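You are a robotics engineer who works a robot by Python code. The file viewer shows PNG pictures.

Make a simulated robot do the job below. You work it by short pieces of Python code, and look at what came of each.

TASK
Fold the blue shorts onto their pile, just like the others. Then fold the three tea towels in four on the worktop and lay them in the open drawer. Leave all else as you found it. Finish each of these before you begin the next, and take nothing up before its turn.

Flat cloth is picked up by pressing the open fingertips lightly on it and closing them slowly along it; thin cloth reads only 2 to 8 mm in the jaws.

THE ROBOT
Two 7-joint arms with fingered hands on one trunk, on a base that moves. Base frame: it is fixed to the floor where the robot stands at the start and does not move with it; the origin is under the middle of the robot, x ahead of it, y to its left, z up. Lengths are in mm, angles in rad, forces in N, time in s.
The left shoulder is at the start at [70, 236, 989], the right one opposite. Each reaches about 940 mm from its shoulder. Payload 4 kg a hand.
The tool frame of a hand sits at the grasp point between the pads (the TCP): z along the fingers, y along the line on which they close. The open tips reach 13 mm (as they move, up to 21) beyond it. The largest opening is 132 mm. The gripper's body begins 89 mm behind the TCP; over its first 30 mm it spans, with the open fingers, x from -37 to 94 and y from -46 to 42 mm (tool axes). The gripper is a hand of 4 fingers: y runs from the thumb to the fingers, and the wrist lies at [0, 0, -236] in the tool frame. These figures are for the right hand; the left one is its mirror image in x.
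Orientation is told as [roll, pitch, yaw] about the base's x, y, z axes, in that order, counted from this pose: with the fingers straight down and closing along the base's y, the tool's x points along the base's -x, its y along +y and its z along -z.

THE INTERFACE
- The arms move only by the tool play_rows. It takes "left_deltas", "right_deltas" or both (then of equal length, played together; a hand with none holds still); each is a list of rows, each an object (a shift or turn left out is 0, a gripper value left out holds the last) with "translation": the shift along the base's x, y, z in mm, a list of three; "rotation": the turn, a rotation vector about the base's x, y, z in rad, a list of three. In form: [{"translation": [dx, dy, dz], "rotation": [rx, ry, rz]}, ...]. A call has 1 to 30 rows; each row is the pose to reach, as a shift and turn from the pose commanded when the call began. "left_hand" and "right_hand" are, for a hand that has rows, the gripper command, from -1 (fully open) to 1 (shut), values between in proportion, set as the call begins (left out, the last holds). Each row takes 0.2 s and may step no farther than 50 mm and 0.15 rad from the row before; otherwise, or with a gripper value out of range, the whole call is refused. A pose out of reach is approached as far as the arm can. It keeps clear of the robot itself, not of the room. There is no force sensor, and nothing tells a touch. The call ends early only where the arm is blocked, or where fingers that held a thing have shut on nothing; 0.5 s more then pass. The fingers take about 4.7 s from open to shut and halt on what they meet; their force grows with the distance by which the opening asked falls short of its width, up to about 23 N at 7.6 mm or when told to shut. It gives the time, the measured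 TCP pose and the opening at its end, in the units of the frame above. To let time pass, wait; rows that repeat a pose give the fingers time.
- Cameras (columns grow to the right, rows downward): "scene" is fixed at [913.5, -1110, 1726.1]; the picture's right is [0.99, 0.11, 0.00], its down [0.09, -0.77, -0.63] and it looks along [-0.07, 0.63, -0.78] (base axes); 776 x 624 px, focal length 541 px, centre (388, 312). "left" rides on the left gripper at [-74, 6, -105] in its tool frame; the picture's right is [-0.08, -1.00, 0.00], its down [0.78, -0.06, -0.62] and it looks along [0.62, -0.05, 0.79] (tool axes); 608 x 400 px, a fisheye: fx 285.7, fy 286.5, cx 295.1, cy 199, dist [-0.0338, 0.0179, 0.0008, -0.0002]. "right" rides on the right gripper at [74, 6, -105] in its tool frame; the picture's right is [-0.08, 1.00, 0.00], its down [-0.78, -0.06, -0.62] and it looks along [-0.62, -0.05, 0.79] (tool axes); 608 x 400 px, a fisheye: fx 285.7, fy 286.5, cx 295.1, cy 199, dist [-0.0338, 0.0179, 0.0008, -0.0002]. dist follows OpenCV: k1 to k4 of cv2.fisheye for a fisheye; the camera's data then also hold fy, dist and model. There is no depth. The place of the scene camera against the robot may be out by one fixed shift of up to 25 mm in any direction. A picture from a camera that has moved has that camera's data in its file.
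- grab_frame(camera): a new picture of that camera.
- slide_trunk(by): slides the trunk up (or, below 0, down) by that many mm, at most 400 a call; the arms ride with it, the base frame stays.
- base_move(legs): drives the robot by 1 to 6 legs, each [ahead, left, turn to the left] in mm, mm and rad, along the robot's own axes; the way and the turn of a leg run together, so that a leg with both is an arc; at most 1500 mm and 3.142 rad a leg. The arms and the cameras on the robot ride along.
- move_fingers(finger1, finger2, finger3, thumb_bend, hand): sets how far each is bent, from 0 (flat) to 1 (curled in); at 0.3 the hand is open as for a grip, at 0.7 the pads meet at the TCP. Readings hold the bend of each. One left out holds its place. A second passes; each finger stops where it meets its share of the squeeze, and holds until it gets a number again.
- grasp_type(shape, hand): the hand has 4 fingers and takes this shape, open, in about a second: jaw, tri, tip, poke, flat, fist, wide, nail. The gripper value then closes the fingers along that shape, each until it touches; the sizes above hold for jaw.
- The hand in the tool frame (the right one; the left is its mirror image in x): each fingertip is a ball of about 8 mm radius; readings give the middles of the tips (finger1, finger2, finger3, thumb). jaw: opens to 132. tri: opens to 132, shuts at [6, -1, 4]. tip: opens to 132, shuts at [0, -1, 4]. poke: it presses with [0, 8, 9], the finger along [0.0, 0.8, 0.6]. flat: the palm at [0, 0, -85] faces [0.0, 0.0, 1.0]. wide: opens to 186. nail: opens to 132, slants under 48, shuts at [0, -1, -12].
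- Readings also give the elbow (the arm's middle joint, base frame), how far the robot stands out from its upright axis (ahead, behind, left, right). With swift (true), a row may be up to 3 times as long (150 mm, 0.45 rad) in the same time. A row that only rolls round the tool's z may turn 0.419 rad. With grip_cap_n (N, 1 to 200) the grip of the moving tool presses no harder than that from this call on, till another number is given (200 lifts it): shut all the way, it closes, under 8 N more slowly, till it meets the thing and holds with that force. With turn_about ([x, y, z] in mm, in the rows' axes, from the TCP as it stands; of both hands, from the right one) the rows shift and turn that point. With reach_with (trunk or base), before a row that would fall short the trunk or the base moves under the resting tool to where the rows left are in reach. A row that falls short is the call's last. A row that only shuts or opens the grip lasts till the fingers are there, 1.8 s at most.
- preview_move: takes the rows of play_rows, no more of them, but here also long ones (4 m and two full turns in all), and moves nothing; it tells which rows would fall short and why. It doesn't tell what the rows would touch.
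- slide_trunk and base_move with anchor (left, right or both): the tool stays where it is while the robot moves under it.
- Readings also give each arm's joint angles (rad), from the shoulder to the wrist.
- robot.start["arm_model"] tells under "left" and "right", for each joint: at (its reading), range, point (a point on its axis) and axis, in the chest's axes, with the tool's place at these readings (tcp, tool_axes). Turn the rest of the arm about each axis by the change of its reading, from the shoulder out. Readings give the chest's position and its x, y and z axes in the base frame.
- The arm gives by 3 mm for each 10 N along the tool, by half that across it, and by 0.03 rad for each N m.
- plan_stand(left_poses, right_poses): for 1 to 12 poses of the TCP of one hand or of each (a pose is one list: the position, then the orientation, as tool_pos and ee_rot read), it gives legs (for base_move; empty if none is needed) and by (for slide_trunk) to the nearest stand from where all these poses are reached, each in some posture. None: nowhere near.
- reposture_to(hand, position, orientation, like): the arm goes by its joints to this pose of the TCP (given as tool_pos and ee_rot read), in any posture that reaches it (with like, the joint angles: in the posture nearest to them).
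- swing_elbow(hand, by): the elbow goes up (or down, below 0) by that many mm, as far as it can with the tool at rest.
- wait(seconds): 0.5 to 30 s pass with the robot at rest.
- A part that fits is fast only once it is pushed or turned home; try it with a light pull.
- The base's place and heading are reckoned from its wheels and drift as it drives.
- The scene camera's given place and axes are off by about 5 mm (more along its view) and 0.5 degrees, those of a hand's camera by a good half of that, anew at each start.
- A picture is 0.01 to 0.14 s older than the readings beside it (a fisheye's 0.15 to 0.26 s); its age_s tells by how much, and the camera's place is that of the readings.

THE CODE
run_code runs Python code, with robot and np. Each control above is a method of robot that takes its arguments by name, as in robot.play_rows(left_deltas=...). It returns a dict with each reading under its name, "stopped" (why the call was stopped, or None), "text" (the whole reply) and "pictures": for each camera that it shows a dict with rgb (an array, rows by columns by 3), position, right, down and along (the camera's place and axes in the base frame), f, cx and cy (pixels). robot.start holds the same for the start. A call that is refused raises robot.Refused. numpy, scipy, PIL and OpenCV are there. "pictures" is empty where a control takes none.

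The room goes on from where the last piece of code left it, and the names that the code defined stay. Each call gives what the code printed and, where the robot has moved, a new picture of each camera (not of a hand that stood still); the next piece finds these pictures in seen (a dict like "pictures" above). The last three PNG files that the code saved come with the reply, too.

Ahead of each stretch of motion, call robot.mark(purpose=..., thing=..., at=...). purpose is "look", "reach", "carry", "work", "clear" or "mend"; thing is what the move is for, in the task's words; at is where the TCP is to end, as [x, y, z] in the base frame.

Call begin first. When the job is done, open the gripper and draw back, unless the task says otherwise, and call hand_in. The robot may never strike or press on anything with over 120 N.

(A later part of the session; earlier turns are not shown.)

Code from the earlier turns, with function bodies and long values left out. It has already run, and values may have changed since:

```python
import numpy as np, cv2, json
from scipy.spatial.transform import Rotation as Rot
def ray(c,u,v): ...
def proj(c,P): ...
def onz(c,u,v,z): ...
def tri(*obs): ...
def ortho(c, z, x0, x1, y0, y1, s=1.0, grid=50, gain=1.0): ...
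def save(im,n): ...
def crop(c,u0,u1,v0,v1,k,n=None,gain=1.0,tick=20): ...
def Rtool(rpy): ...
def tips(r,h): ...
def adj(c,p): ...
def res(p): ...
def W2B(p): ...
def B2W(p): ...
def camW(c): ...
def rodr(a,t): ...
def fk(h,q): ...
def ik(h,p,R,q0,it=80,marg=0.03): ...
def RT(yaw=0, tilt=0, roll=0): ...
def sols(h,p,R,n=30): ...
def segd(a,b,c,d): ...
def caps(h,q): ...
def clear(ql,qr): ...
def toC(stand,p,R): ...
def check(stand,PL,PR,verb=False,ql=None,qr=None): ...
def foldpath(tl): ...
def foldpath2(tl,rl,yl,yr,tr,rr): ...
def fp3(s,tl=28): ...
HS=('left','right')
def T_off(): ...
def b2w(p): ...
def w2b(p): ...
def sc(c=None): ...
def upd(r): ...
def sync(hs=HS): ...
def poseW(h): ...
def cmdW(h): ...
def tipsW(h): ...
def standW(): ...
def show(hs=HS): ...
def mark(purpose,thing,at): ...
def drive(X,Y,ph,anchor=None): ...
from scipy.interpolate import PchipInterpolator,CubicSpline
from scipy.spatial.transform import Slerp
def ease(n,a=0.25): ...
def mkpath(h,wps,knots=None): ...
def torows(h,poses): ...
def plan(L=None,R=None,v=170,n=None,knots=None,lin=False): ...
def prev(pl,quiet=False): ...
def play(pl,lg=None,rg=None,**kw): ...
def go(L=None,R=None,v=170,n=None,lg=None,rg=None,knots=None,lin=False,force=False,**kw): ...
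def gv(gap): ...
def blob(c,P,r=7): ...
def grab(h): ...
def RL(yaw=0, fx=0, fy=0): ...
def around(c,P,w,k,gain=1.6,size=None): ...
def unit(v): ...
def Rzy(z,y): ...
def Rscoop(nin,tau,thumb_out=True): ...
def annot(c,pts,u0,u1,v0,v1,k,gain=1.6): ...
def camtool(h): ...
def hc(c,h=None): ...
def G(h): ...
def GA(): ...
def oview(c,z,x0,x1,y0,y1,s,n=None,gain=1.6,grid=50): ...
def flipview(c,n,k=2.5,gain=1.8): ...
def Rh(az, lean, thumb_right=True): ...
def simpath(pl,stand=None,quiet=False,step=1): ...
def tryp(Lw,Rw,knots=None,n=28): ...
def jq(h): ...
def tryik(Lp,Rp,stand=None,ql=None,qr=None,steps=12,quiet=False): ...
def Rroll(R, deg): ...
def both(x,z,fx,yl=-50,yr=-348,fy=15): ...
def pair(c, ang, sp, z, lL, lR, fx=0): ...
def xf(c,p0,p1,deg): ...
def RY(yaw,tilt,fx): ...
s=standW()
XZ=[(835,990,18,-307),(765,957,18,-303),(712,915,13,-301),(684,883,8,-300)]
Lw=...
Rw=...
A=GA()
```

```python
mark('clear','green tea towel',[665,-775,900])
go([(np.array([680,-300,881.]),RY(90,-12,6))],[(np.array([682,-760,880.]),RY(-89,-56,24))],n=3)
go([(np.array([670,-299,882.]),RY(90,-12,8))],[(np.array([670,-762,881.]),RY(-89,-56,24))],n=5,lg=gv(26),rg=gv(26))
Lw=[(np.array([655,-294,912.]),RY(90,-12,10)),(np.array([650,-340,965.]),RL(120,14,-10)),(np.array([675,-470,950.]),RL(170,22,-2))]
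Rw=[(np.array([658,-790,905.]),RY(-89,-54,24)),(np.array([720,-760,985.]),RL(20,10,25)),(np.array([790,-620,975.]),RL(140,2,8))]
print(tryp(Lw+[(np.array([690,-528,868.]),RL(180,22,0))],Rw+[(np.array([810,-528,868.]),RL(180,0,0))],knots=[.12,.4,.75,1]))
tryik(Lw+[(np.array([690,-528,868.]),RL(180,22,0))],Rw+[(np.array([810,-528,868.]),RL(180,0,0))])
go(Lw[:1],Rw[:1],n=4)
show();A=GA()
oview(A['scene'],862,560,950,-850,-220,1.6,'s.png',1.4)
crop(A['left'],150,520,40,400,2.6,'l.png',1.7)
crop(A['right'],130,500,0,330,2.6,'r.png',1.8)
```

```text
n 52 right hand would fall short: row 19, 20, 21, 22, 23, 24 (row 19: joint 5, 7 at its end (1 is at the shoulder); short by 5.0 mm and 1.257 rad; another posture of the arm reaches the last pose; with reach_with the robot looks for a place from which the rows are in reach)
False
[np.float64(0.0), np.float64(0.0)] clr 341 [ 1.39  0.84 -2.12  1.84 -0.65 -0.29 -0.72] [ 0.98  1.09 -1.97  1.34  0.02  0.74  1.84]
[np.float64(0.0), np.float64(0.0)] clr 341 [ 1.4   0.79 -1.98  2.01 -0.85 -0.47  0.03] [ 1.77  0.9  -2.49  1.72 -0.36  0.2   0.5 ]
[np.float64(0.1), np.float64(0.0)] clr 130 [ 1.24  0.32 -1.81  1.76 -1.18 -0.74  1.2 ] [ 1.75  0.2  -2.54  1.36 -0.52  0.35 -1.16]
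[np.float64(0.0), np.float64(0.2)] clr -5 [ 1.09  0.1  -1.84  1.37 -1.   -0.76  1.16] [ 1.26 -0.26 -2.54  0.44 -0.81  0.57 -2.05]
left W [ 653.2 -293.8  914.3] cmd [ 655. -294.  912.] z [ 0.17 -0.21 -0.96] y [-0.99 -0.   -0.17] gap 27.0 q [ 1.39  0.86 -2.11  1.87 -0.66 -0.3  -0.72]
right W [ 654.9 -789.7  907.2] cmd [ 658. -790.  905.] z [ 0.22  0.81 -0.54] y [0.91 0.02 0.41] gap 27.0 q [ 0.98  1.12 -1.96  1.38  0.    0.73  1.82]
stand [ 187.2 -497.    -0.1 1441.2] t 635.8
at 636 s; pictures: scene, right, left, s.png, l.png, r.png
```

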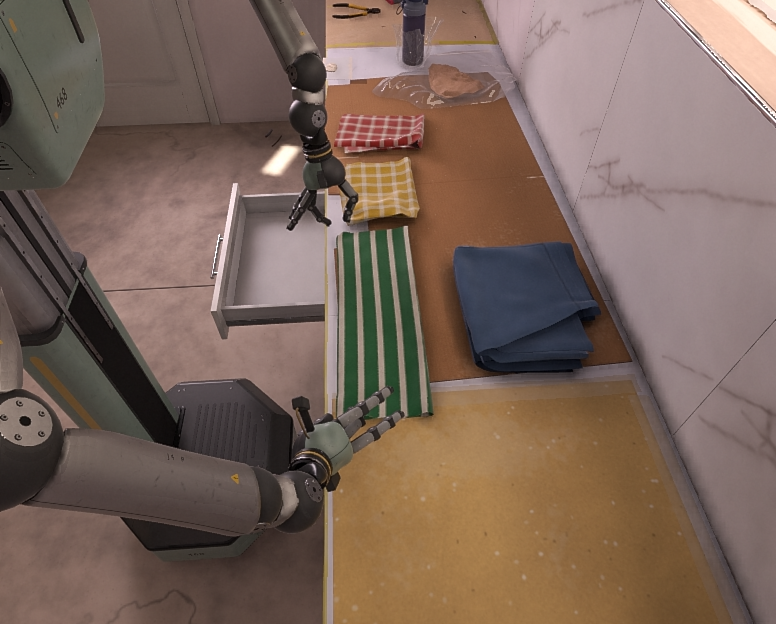

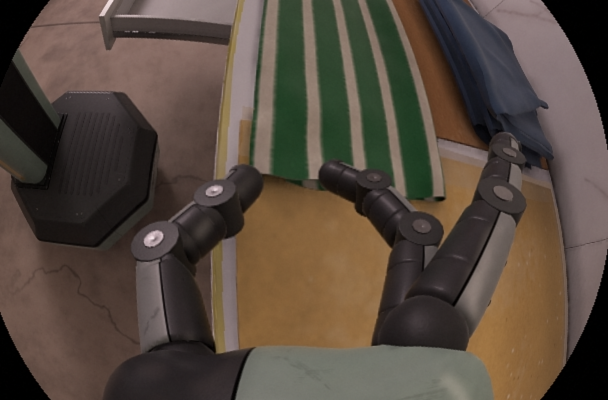

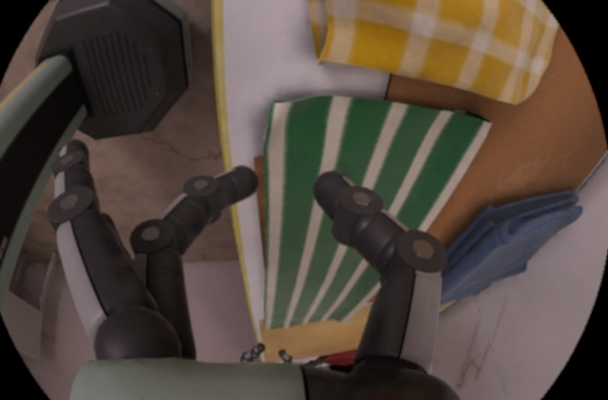

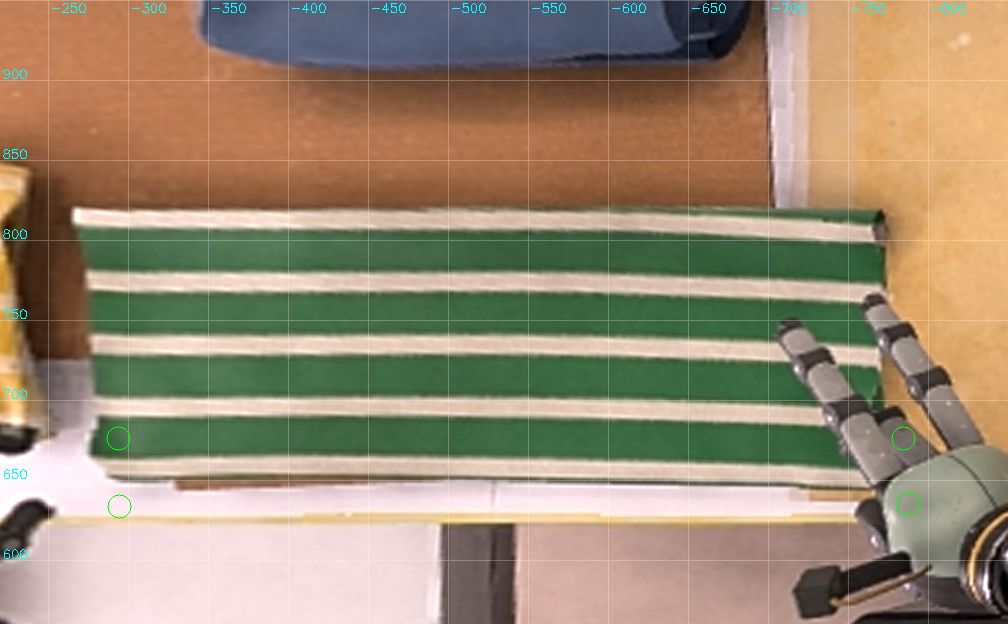

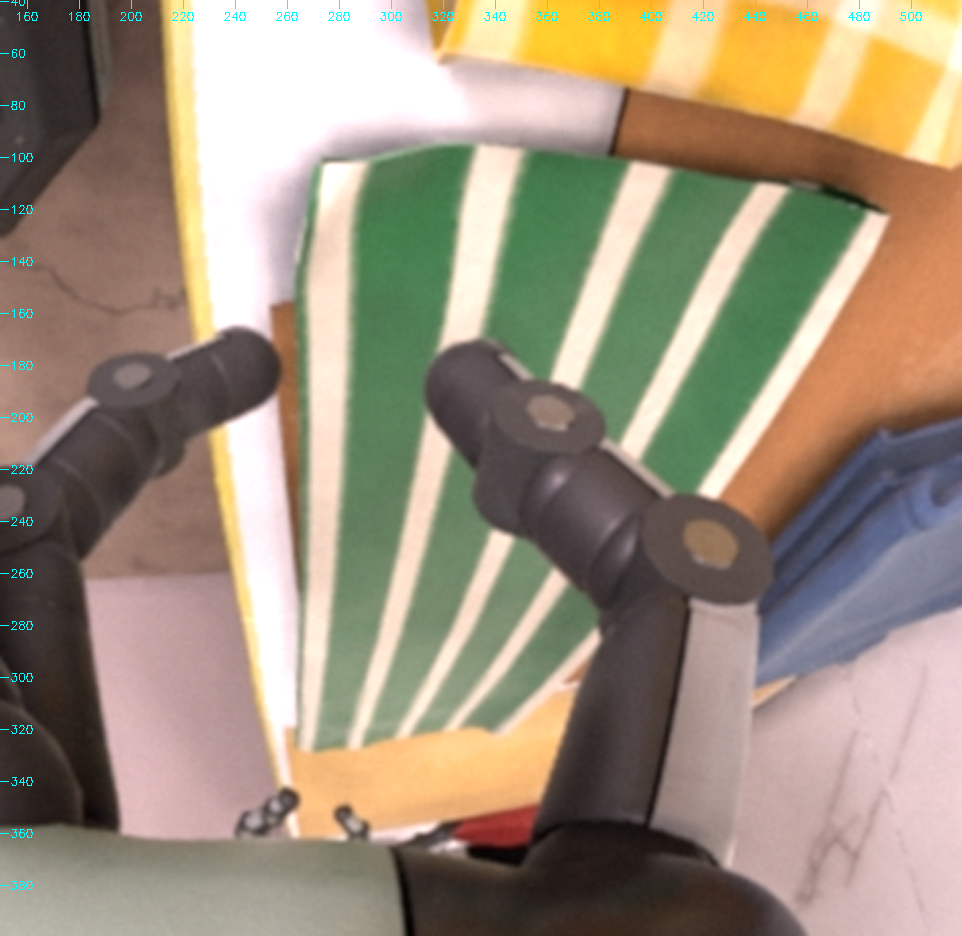

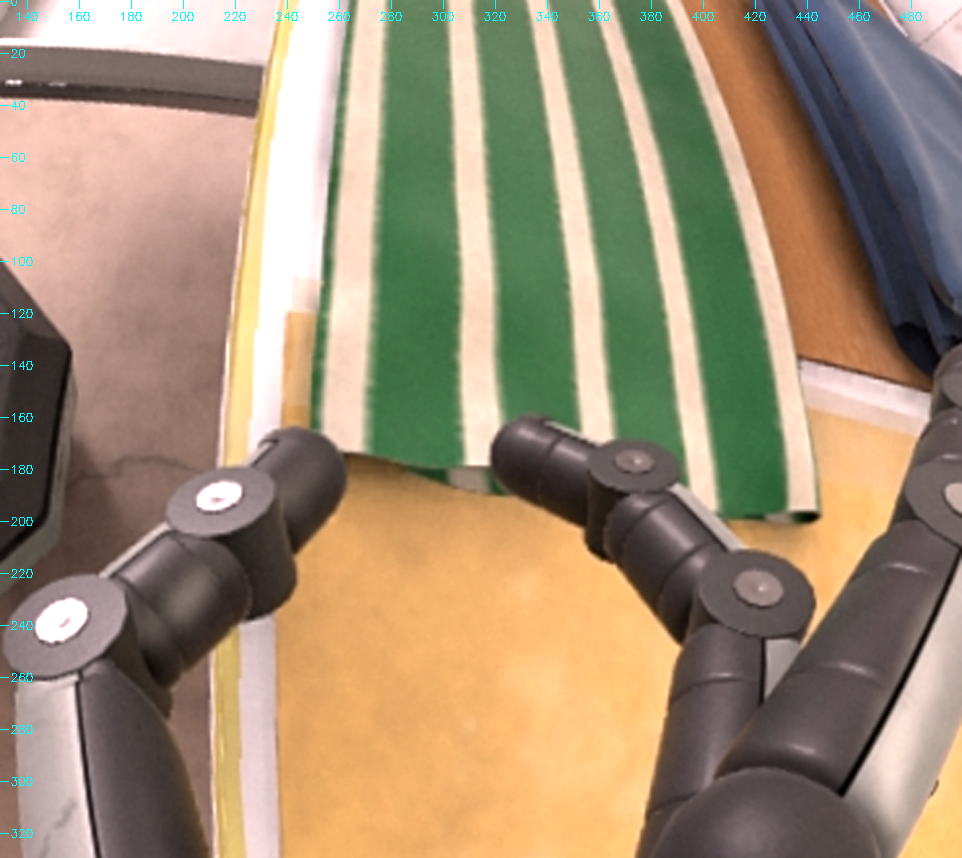

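```python
def pair2(c,ang,sp,z,lL,lR,fx=0):
    # left hand lies at +d from the centre, d = direction ang; lL,lR lean of the fingers towards the other hand
    a=np.radians(ang);d=np.array([np.cos(a),np.sin(a),0]);c=np.array([c[0],c[1],z],float)
    Rf=Rot.from_euler('y',-fx,degrees=True).as_matrix()
    return (c+d*sp/2,Rf@RT(ang,-lL)),(c-d*sp/2,Rf@RT(ang,lR))
for cz in(1300,1340):
  for lL,lR in((0,24),(-4,28)):
    st=standW().copy();st[3]=cz;print(cz,lL,lR)
    ws=[pair2((739,-526),0,122,905,lL,lR),pair2((739,-526),0,122,868,lL,lR),pair2((735,-526),0,122,1140,lL+2,lR),pair2((670,-510),45,122,1140,8,18,0),pair2((580,-497),98,122,1130,13,13,0),pair2((575,-497),98,122,1060,13,13,0),pair2((852,-497),90,122,888,12,12,3)]
    q=tryik([(np.array([740,-400,1000.]),RT(45,-5))],[(np.array([670,-660,1000.]),RY(-40,-15,24))],st,quiet=True)
    tryik([w[0] for w in ws],[w[1] for w in ws],st,q['left'],q['right'])
```

```text
1300 0 24
[np.float64(0.2), np.float64(0.0)] clr 28 [ 1.69 -0.17 -2.25  0.95 -1.04  0.49 -1.92] [ 1.69  0.18 -2.06  1.96 -1.17 -0.47  1.75]
[np.float64(0.1), np.float64(0.0)] clr 26 [ 1.61 -0.2  -2.29  0.88 -1.    0.47 -1.93] [ 1.62  0.17 -2.11  1.9  -1.11 -0.53  1.7 ]
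[np.float64(0.2), np.float64(0.0)] clr 19 [ 2.1  -0.21 -2.22  0.91 -1.32  0.9  -2.1 ] [ 2.1   0.3  -1.7   2.08 -1.43  0.05  1.78]
[np.float64(0.2), np.float64(0.0)] clr 62 [ 2.03  0.25 -1.81  1.49 -1.44  0.58 -1.13] [ 2.07  0.6  -1.65  2.24 -1.26  0.21  0.92]
[np.float64(0.0), np.float64(0.2)] clr 62 [ 1.93  0.63 -1.49  2.28 -1.37  0.35  0.31] [ 2.07  0.61 -1.7   2.18 -1.22  0.45 -0.04]
[np.float64(0.2), np.float64(0.1)] clr 62 [ 1.8   0.63 -1.58  2.32 -1.31  0.16  0.31] [ 1.94  0.61 -1.78  2.22 -1.16  0.27 -0.05]
[np.float64(0.2), np.float64(0.0)] clr 62 [ 1.52  0.19 -1.89  0.94 -1.08  0.26 -0.75] [ 1.58  0.17 -2.05  0.98 -0.97  0.36 -0.65]
1300 -4 28
[np.float64(0.0), np.float64(0.0)] clr 40 [ 1.71 -0.13 -2.21  1.07 -1.01  0.36 -1.87] [ 1.69  0.16 -2.08  1.99 -1.19 -0.56  1.81]
[np.float64(0.0), np.float64(0.0)] clr 38 [ 1.64 -0.15 -2.25  1.01 -0.97  0.34 -1.88] [ 1.61  0.15 -2.13  1.92 -1.12 -0.62  1.76]
[np.float64(0.1), np.float64(0.0)] clr 38 [ 2.11 -0.13 -2.13  1.05 -1.29  0.74 -2.  ] [ 2.11  0.29 -1.71  2.13 -1.44 -0.02  1.84]
[np.float64(0.0), np.float64(0.1)] clr 62 [ 2.03  0.25 -1.8   1.49 -1.44  0.58 -1.13] [ 2.07  0.6  -1.65  2.24 -1.26  0.21  0.92]
[np.float64(0.0), np.float64(0.2)] clr 62 [ 1.93  0.63 -1.48  2.28 -1.37  0.35  0.31] [ 2.07  0.61 -1.7   2.18 -1.22  0.45 -0.04]
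[np.float64(0.2), np.float64(0.1)] clr 62 [ 1.8   0.63 -1.58  2.32 -1.31  0.16  0.31] [ 1.94  0.61 -1.78  2.22 -1.16  0.27 -0.05]
[np.float64(0.2), np.float64(0.0)] clr 62 [ 1.52  0.19 -1.89  0.94 -1.08  0.26 -0.75] [ 1.58  0.17 -2.05  0.98 -0.97  0.36 -0.65]
1340 0 24
[np.float64(0.2), np.float64(0.0)] clr 25 [ 1.61 -0.2  -2.3   0.88 -0.99  0.48 -1.93] [ 1.61  0.17 -2.11  1.89 -1.1  -0.53  1.69]
[np.float64(0.1), np.float64(0.0)] clr 21 [ 1.53 -0.24 -2.35  0.78 -0.95  0.48 -1.95] [ 1.54  0.15 -2.15  1.82 -1.03 -0.58  1.64]
[np.float64(0.2), np.float64(0.0)] clr 26 [ 2.03 -0.17 -2.19  0.97 -1.27  0.8  -2.03] [ 2.02  0.28 -1.75  2.1  -1.41 -0.05  1.81]
[np.float64(0.1), np.float64(0.1)] clr 62 [ 1.95  0.27 -1.79  1.52 -1.41  0.5  -1.1 ] [ 2.    0.6  -1.7   2.26 -1.23  0.1   0.92]
[np.float64(0.0), np.float64(0.3)] clr 62 [ 1.84  0.63 -1.52  2.3  -1.35  0.24  0.3 ] [ 2.    0.61 -1.75  2.2  -1.18  0.35 -0.05]
[np.float64(0.1), np.float64(0.1)] clr 62 [ 1.7   0.62 -1.63  2.31 -1.29  0.04  0.27] [ 1.87  0.59 -1.84  2.21 -1.12  0.17 -0.08]
[np.float64(0.0), np.float64(0.0)] clr 62 [ 1.44  0.15 -1.9   0.85 -1.04  0.25 -0.8 ] [ 1.51  0.13 -2.08  0.9  -0.92  0.35 -0.68]
1340 -4 28
[np.float64(0.0), np.float64(0.0)] clr 37 [ 1.63 -0.15 -2.26  1.   -0.96  0.34 -1.87] [ 1.6   0.15 -2.12  1.92 -1.12 -0.63  1.75]
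[np.float64(0.1), np.float64(0.0)] clr 35 [ 1.55 -0.18 -2.3   0.92 -0.92  0.34 -1.89] [ 1.53  0.13 -2.17  1.85 -1.05 -0.68  1.69]
[np.float64(0.1), np.float64(0.2)] clr 43 [ 2.05 -0.11 -2.12  1.1  -1.23  0.66 -1.94] [ 2.02  0.27 -1.74  2.15 -1.44 -0.13  1.87]
[np.float64(0.0), np.float64(0.0)] clr 62 [ 1.97  0.27 -1.82  1.52 -1.38  0.51 -1.09] [ 1.98  0.6  -1.68  2.26 -1.25  0.09  0.92]
[np.float64(0.0), np.float64(0.3)] clr 62 [ 1.86  0.63 -1.55  2.3  -1.33  0.24  0.31] [ 1.98  0.61 -1.72  2.2  -1.2   0.34 -0.05]
[np.float64(0.1), np.float64(0.1)] clr 62 [ 1.73  0.62 -1.65  2.31 -1.27  0.04  0.27] [ 1.85  0.6  -1.82  2.21 -1.14  0.16 -0.08]
[np.float64(0.0), np.float64(0.1)] clr 62 [ 1.45  0.15 -1.93  0.86 -1.02  0.26 -0.78] [ 1.5   0.13 -2.06  0.89 -0.93  0.34 -0.69]
at 636 s; pictures: none, as the robot has not moved
```

```python
hv=pair2((738,-526),0,122,905+120,-5,22)
Rr=Rot.from_euler('x',2,degrees=True).as_matrix()
hv=(hv[0],(hv[1][0],Rr@hv[1][1]))
Lw=[(np.array([690,-330,985.]),RT(60,-8)),(np.array([780,-440,1020.]),RT(15,2)),hv[0]]
Rw=[(np.array([655,-770,960.]),RY(-65,-32,24)),(np.array([668,-640,1015.]),RY(-22,-5,22)),hv[1]]
mark('reach','green tea towel: middle line',[677,-526,905])
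go(Lw,Rw,v=200,lg=gv(40),rg=gv(40))
upd(robot.slide_trunk(by=-120));sync()
show();A=GA()
for h in HS: print(h,np.round(tipsW(h),0))
oview(A['scene'],860,560,950,-850,-220,1.6,'s.png',1.4)
oview(A['left'],860,660,900,-820,-230,1.8,'l.png',1.6)
oview(A['right'],860,600,840,-820,-230,1.8,'r.png',1.7)
```

```text
left W [ 797.6 -527.   907.6] cmd [ 797.6 -527.   907.6] z [ 0.09 -0.   -1.  ] y [-0.  1. -0.] gap 40.5 q [ 1.68 -0.11 -2.2   1.12 -1.    0.28 -1.84]
right W [ 674.4 -525.3  907.9] cmd [ 674.4 -525.3  907.9] z [ 0.37  0.04 -0.93] y [-0.    1.    0.04] gap 39.7 q [ 1.65  0.22 -2.06  1.96 -1.12 -0.49  1.71]
stand [ 187.2 -497.    -0.1 1321.3] t 641.8
left [[ 820. -425.  921.]
 [ 798. -499.  903.]
 [ 774. -425.  917.]
 [ 798. -557.  904.]]
right [[ 648. -423.  914.]
 [ 677. -497.  904.]
 [ 691. -424.  932.]
 [ 676. -554.  902.]]
at 642 s; pictures: scene, right, left, s.png, l.png, r.png
```

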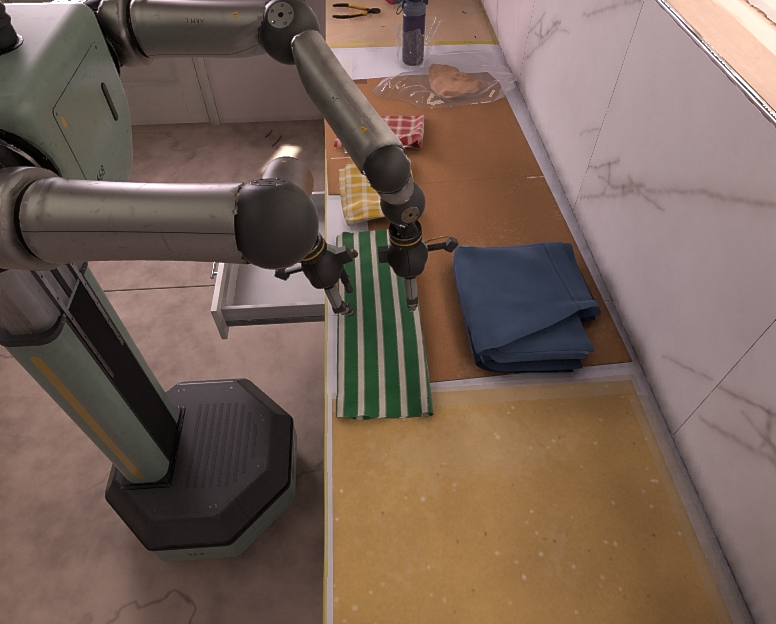

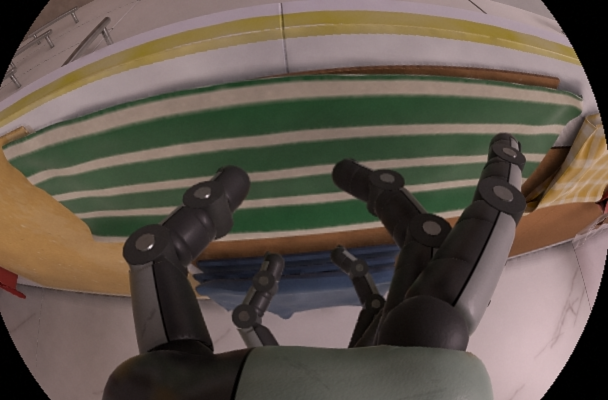

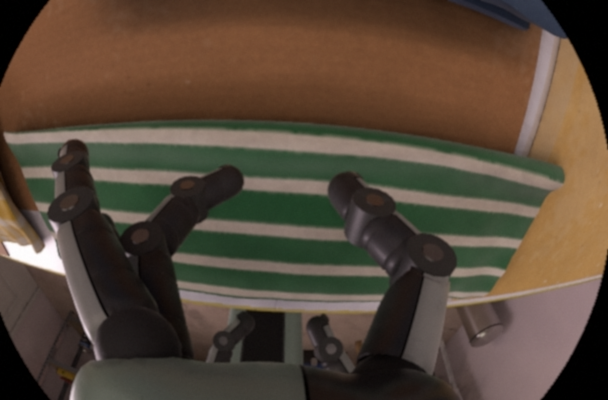

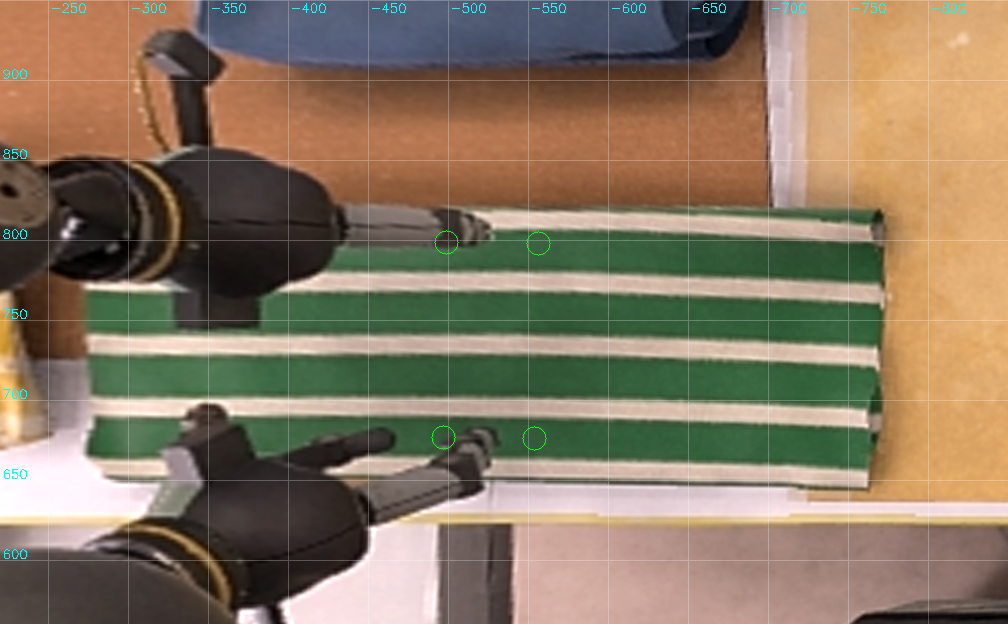

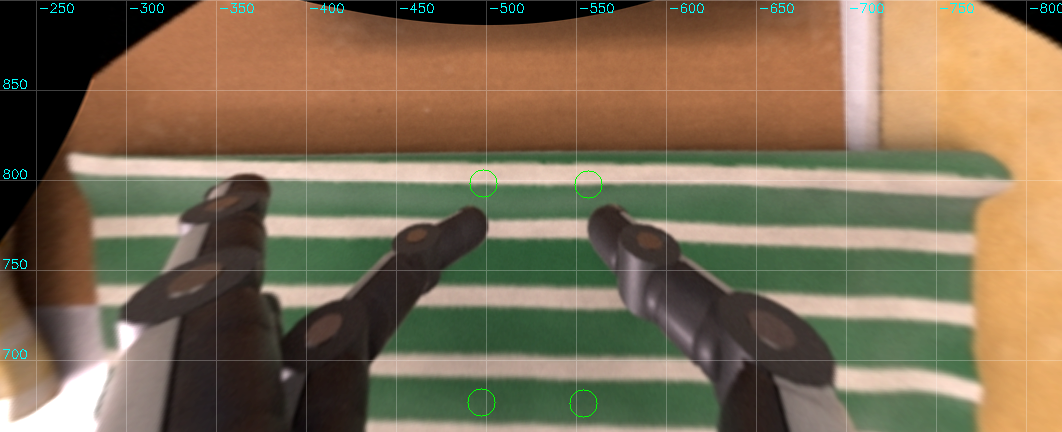

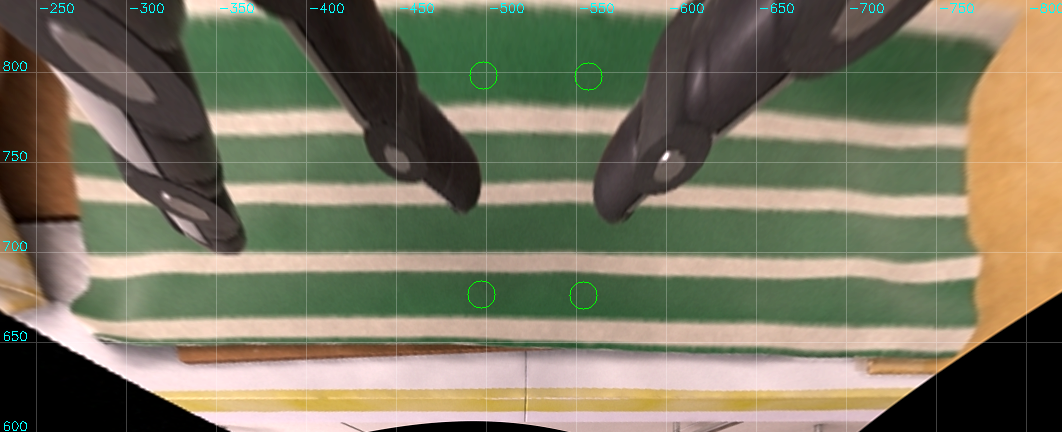

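```python
pL=np.array([798,-525,867.5]);pR=np.array([681,-525,867.5])
mark('work','green tea towel: pinch the middle line',pR)
go([pL+[0,0,14],pL],[pR+[0,0,14],pR],n=5)
print(poseW('left')[0].round(1),poseW('right')[0].round(1))
go([pL],[pR],n=9,lg=1,rg=1)
show();A=GA()
for h in HS: print(h,np.round(tipsW(h),0))
crop(A['left'],130,450,60,260,3,'l.png',1.7)
crop(A['right'],130,450,60,260,3,'r.png',1.8)
```

```text
[ 797.6 -525.3  870.2] [ 681.1 -525.   871.8]
left W [ 797.1 -525.3  867.9] cmd [ 798.  -525.   867.5] z [ 0.09  0.   -1.  ] y [-0.  1.  0.] gap 12.4 q [ 1.58 -0.12 -2.18  1.02 -1.    0.22 -1.91]
right W [ 682.1 -525.4  871.2] cmd [ 681.  -525.   867.5] z [ 0.38  0.03 -0.92] y [-0.    1.    0.03] gap 10.5 q [ 1.58  0.2  -2.1   1.87 -1.06 -0.54  1.63]
stand [ 187.2 -497.    -0.1 1321. ] t 647.5
left [[ 820. -446.  866.]
 [ 797. -516.  867.]
 [ 774. -445.  864.]
 [ 797. -535.  867.]]
right [[ 660. -436.  866.]
 [ 682. -532.  870.]
 [ 705. -449.  879.]
 [ 683. -549.  869.]]
at 648 s; pictures: scene, right, left, l.png, r.png
```

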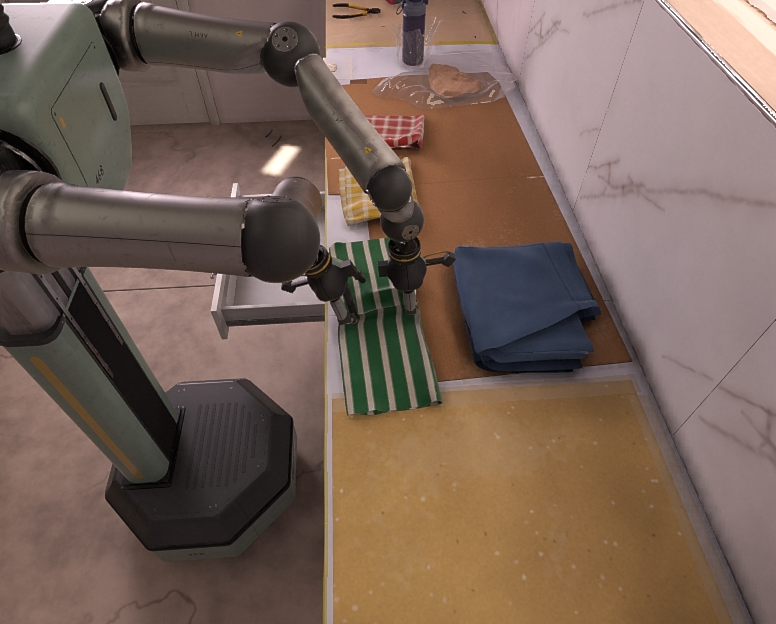

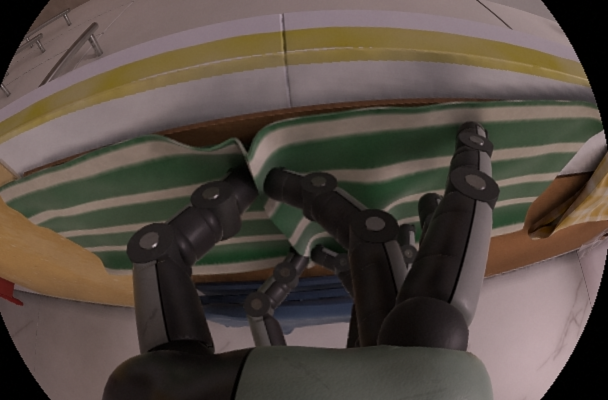

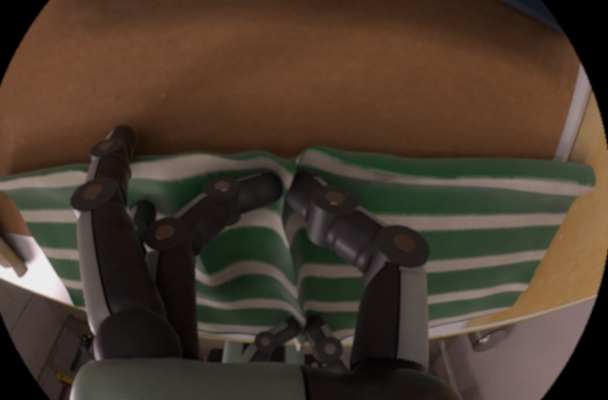

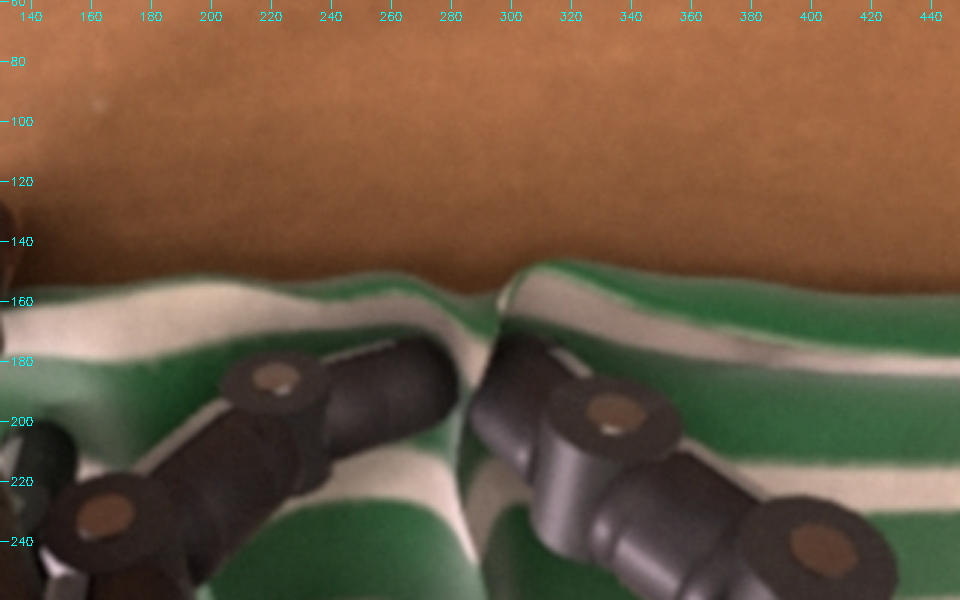

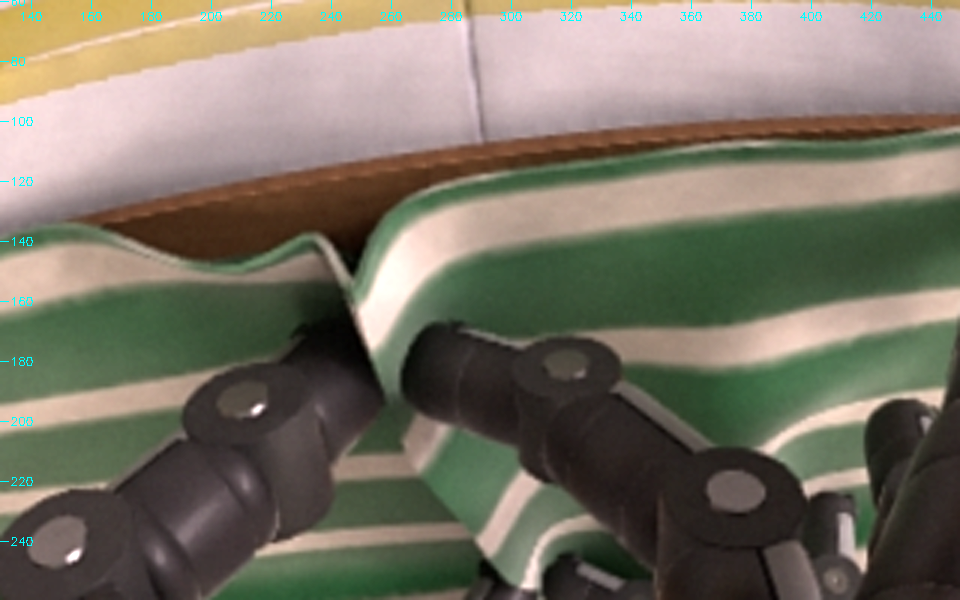

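```python
mark('work','green tea towel: second fold',[672,-515,1135])
w=pair2((733,-522),0,119,1135,-3,22)
Lw=[(np.array([798,-525,905.]),cmdW('left')[1]),w[0]]
Rw=[(np.array([680,-520,905.]),cmdW('right')[1]),(w[1][0]+[0,6,0],w[1][1])]
go(Lw,Rw,v=130)
show();A=GA()
for h in HS: print(h,np.round(tipsW(h),0))
crop(A['scene'],290,480,130,380,4,'s.png',1.5)
crop(A['left'],130,450,0,300,3,'l.png',1.7)
crop(A['right'],130,450,0,300,3,'r.png',1.8)
```

```text
left W [ 792.3 -521.7 1134.5] cmd [ 792.5 -522.  1135. ] z [ 0.05 -0.   -1.  ] y [0.01 1.   0.  ] gap 10.8 q [ 2.08 -0.06 -2.05  1.18 -1.27  0.6  -1.93]
right W [ 673.2 -515.9 1135.1] cmd [ 673.5 -516.  1135. ] z [ 0.37  0.   -0.93] y [0. 1. 0.] gap 7.8 q [ 2.22  0.23 -1.89  2.09 -1.22  0.1   1.84]
stand [ 187.2 -497.    -0.1 1321.9] t 650.5
left [[ 816. -444. 1131.]
 [ 793. -513. 1133.]
 [ 771. -444. 1129.]
 [ 792. -530. 1132.]]
right [[ 652. -428. 1127.]
 [ 674. -521. 1133.]
 [ 697. -439. 1141.]
 [ 675. -539. 1132.]]
at 652 s; pictures: scene, right, left, s.png, l.png, r.png
```

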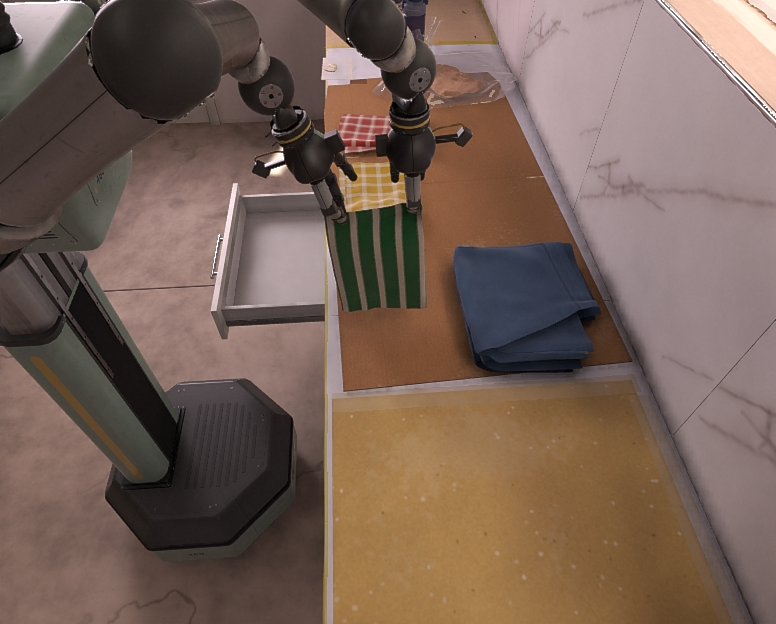

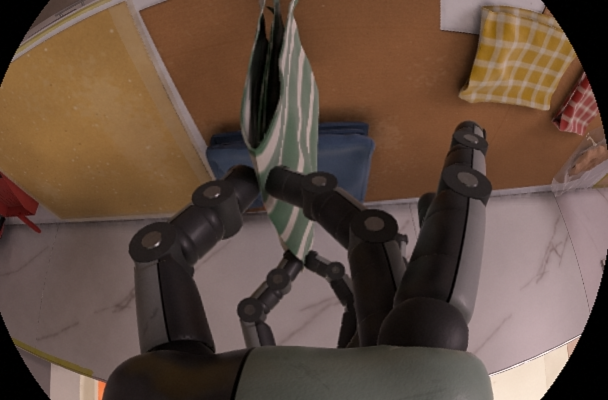

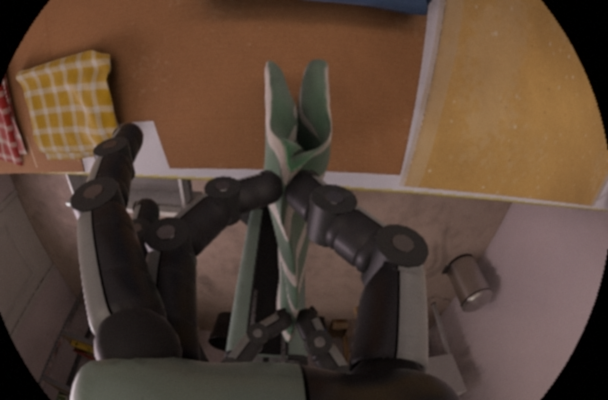

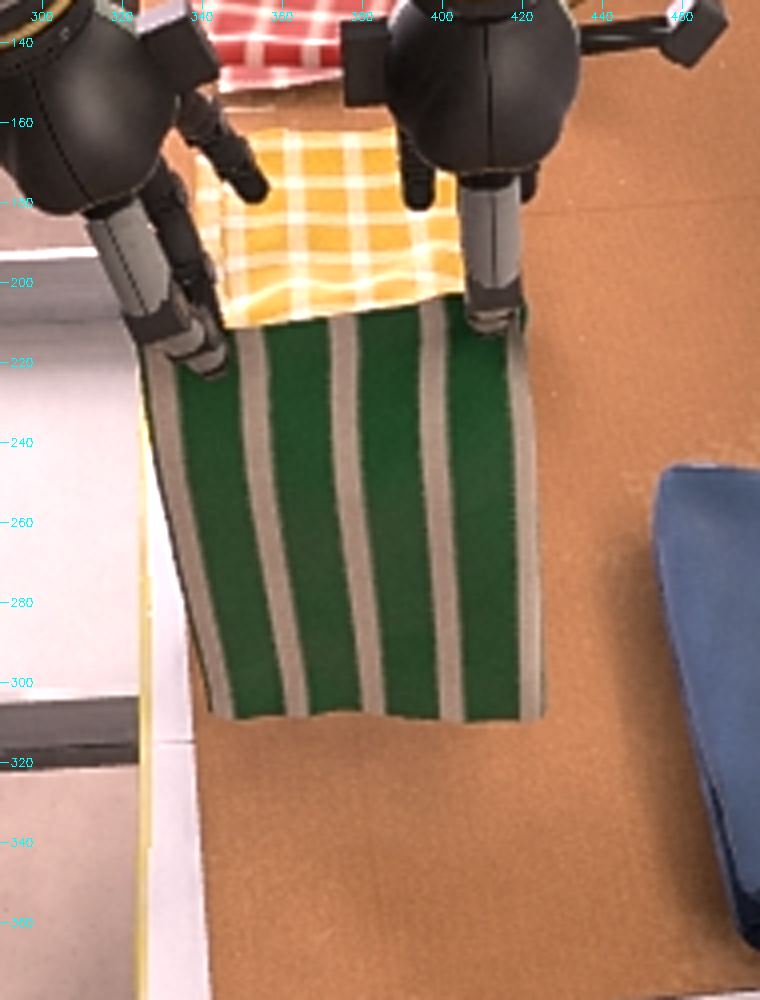

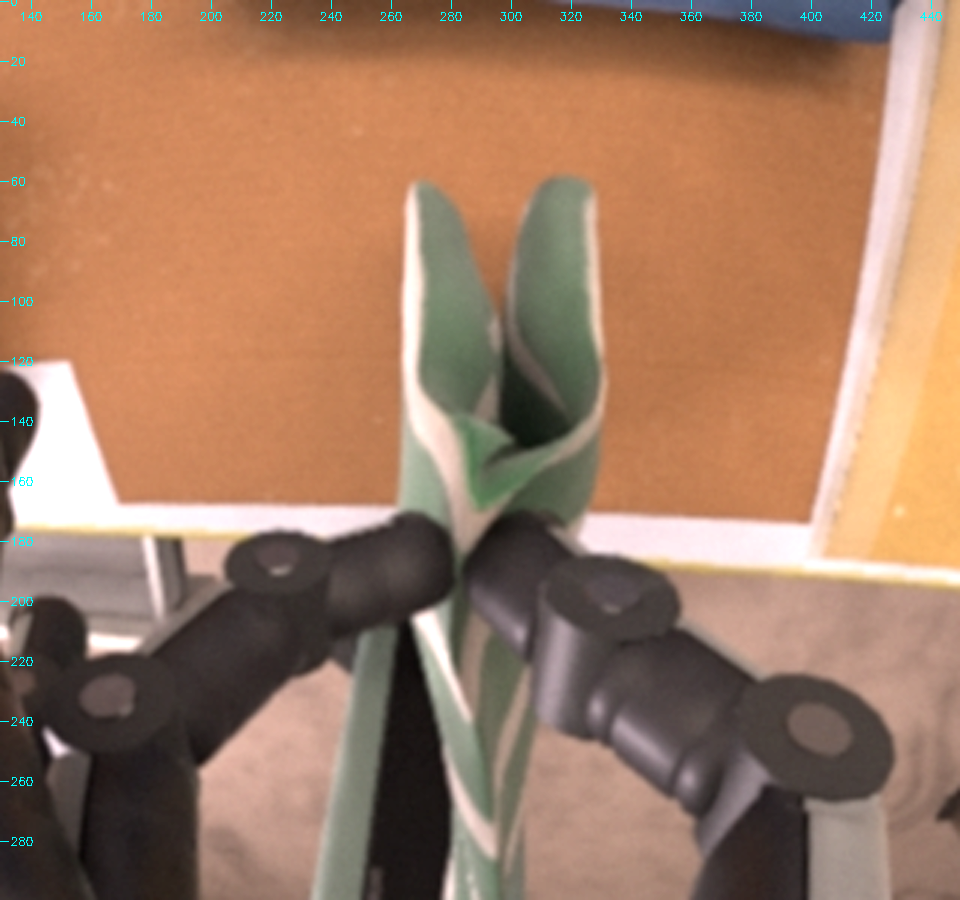

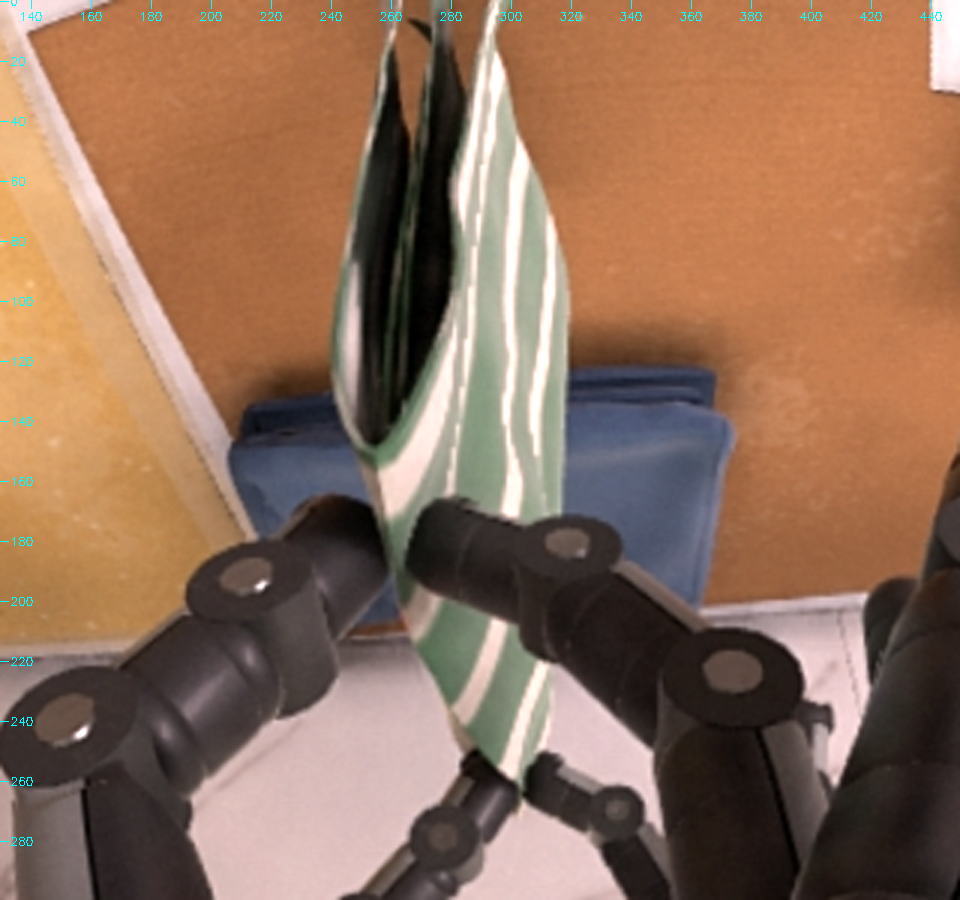

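```python
def pg(c,ang,z,lL,lR,fx=0,sp=119):
    l,r=pair2(c,ang,sp,z,lL,lR,fx)
    return l,(r[0]+r[1][:,1]*14,r[1])
ws=[pg((705,-517),24,1135,2,20),pg((668,-510),48,1135,7,18),pg((622,-503),72,1133,11,15),pg((578,-497),92,1120,13,13),pg((574,-497),92,1065,13,13),pg((640,-497),90,1052,13,13,2),pg((735,-497),90,1015,13,13,2),pg((812,-497),90,945,12,12,0),pg((853,-497),90,887,11,11,-2)]
Lw=[w[0] for w in ws];Rw=[w[1] for w in ws]
if tryp(Lw,Rw):
    mark('work','green tea towel: lay down folded in four',[839,-556,887])
    go(Lw,Rw,v=135)
    show();A=GA()
    for h in HS: print(h,np.round(tipsW(h),0))
    oview(A['scene'],866,560,950,-680,-300,2.5,'s.png',1.4)
    crop(A['left'],0,400,30,360,2.6,'l.png',1.6)
    crop(A['right'],200,600,30,360,2.6,'r.png',1.7)
```

```text
Traceback (most recent call last):
  File "code229", line 6, in <module>
    if tryp(Lw,Rw):
       ~~~~^^^^^^^
  File "code88", line 2, in tryp
    pl=plan(Lw,Rw,n=n,knots=knots);return prev(pl)
  File "code15", line 24, in plan
    out={h:list(zip(p[0](s),p[1](s).as_matrix())) for h,p in ps.items()}
                            ~~~~^^^
ValueError: Interpolation times must be within the range [0.0, 0.9999999999999999], both inclusive.
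at 652 s; pictures: none, as the robot has not moved
```

```python
def mkpath(h,wps,knots=None):
    p0,R0_=cmdW(h);P=[p0];Rs=[R0_]
    for w in wps:
        if isinstance(w,tuple): P.append(np.array(w[0],float));Rs.append(w[1])
        else: P.append(np.array(w,float));Rs.append(Rs[-1])
    P=np.array(P);rr=Rot.from_matrix(np.array(Rs))
    d=np.maximum(np.maximum(np.linalg.norm(np.diff(P,axis=0),axis=1),(rr[1:]*rr[:-1].inv()).magnitude()*330),1e-3)
    k=np.r_[0,np.cumsum(d)]/d.sum() if knots is None else np.r_[0,knots]
    k[-1]=1.0
    return PchipInterpolator(k,P),Slerp(k,rr),(d/np.diff(k)).max()
def kn(Lw,Rw):
    # common knots, so that two hands that hold one cloth keep in step
    ds=[]
    for h,ws_ in(('left',Lw),('right',Rw)):
        P=[cmdW(h)]+list(ws_)
        ds.append([max(np.linalg.norm(a[0]-b[0]),Rot.from_matrix(b[1]@a[1].T).magnitude()*330,1e-3) for a,b in zip(P[:-1],P[1:])])
    d=np.max(ds,axis=0);return np.cumsum(d)/d.sum()
K=kn(Lw,Rw)
if tryp(Lw,Rw,K):
    mark('work','green tea towel: lay down folded in four',[839,-556,887])
    go(Lw,Rw,v=135,knots=K)
    show();A=GA()
    for h in HS: print(h,np.round(tipsW(h),0))
    oview(A['scene'],866,560,950,-680,-300,2.5,'s.png',1.4)
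    crop(A['left'],0,400,30,360,2.6,'l.png',1.6)
    crop(A['right'],200,600,30,360,2.6,'r.png',1.7)
```

```text
n 28 every row is in reach
left W [ 853.  -437.2  886. ] cmd [ 853.  -437.5  887. ] z [-0.03 -0.19 -0.98] y [-1.    0.01  0.03] gap 10.5 q [ 1.56  0.08 -2.14  0.83 -0.97  0.5  -0.67]
right W [ 839.1 -556.5  887.1] cmd [ 839.  -556.5  887.5] z [-0.03  0.19 -0.98] y [-1.   -0.    0.03] gap 6.2 q [ 1.6   0.11 -2.2   0.97 -0.89  0.5  -0.56]
stand [ 187.2 -497.    -0.1 1320.8] t 663.2
left [[ 775. -415.  879.]
 [ 844. -437.  884.]
 [ 775. -460.  888.]
 [ 861. -438.  884.]]
right [[ 754. -579.  884.]
 [ 843. -556.  884.]
 [ 762. -534.  892.]
 [ 861. -556.  884.]]
at 663 s; pictures: scene, right, left, s.png, l.png, r.png
```

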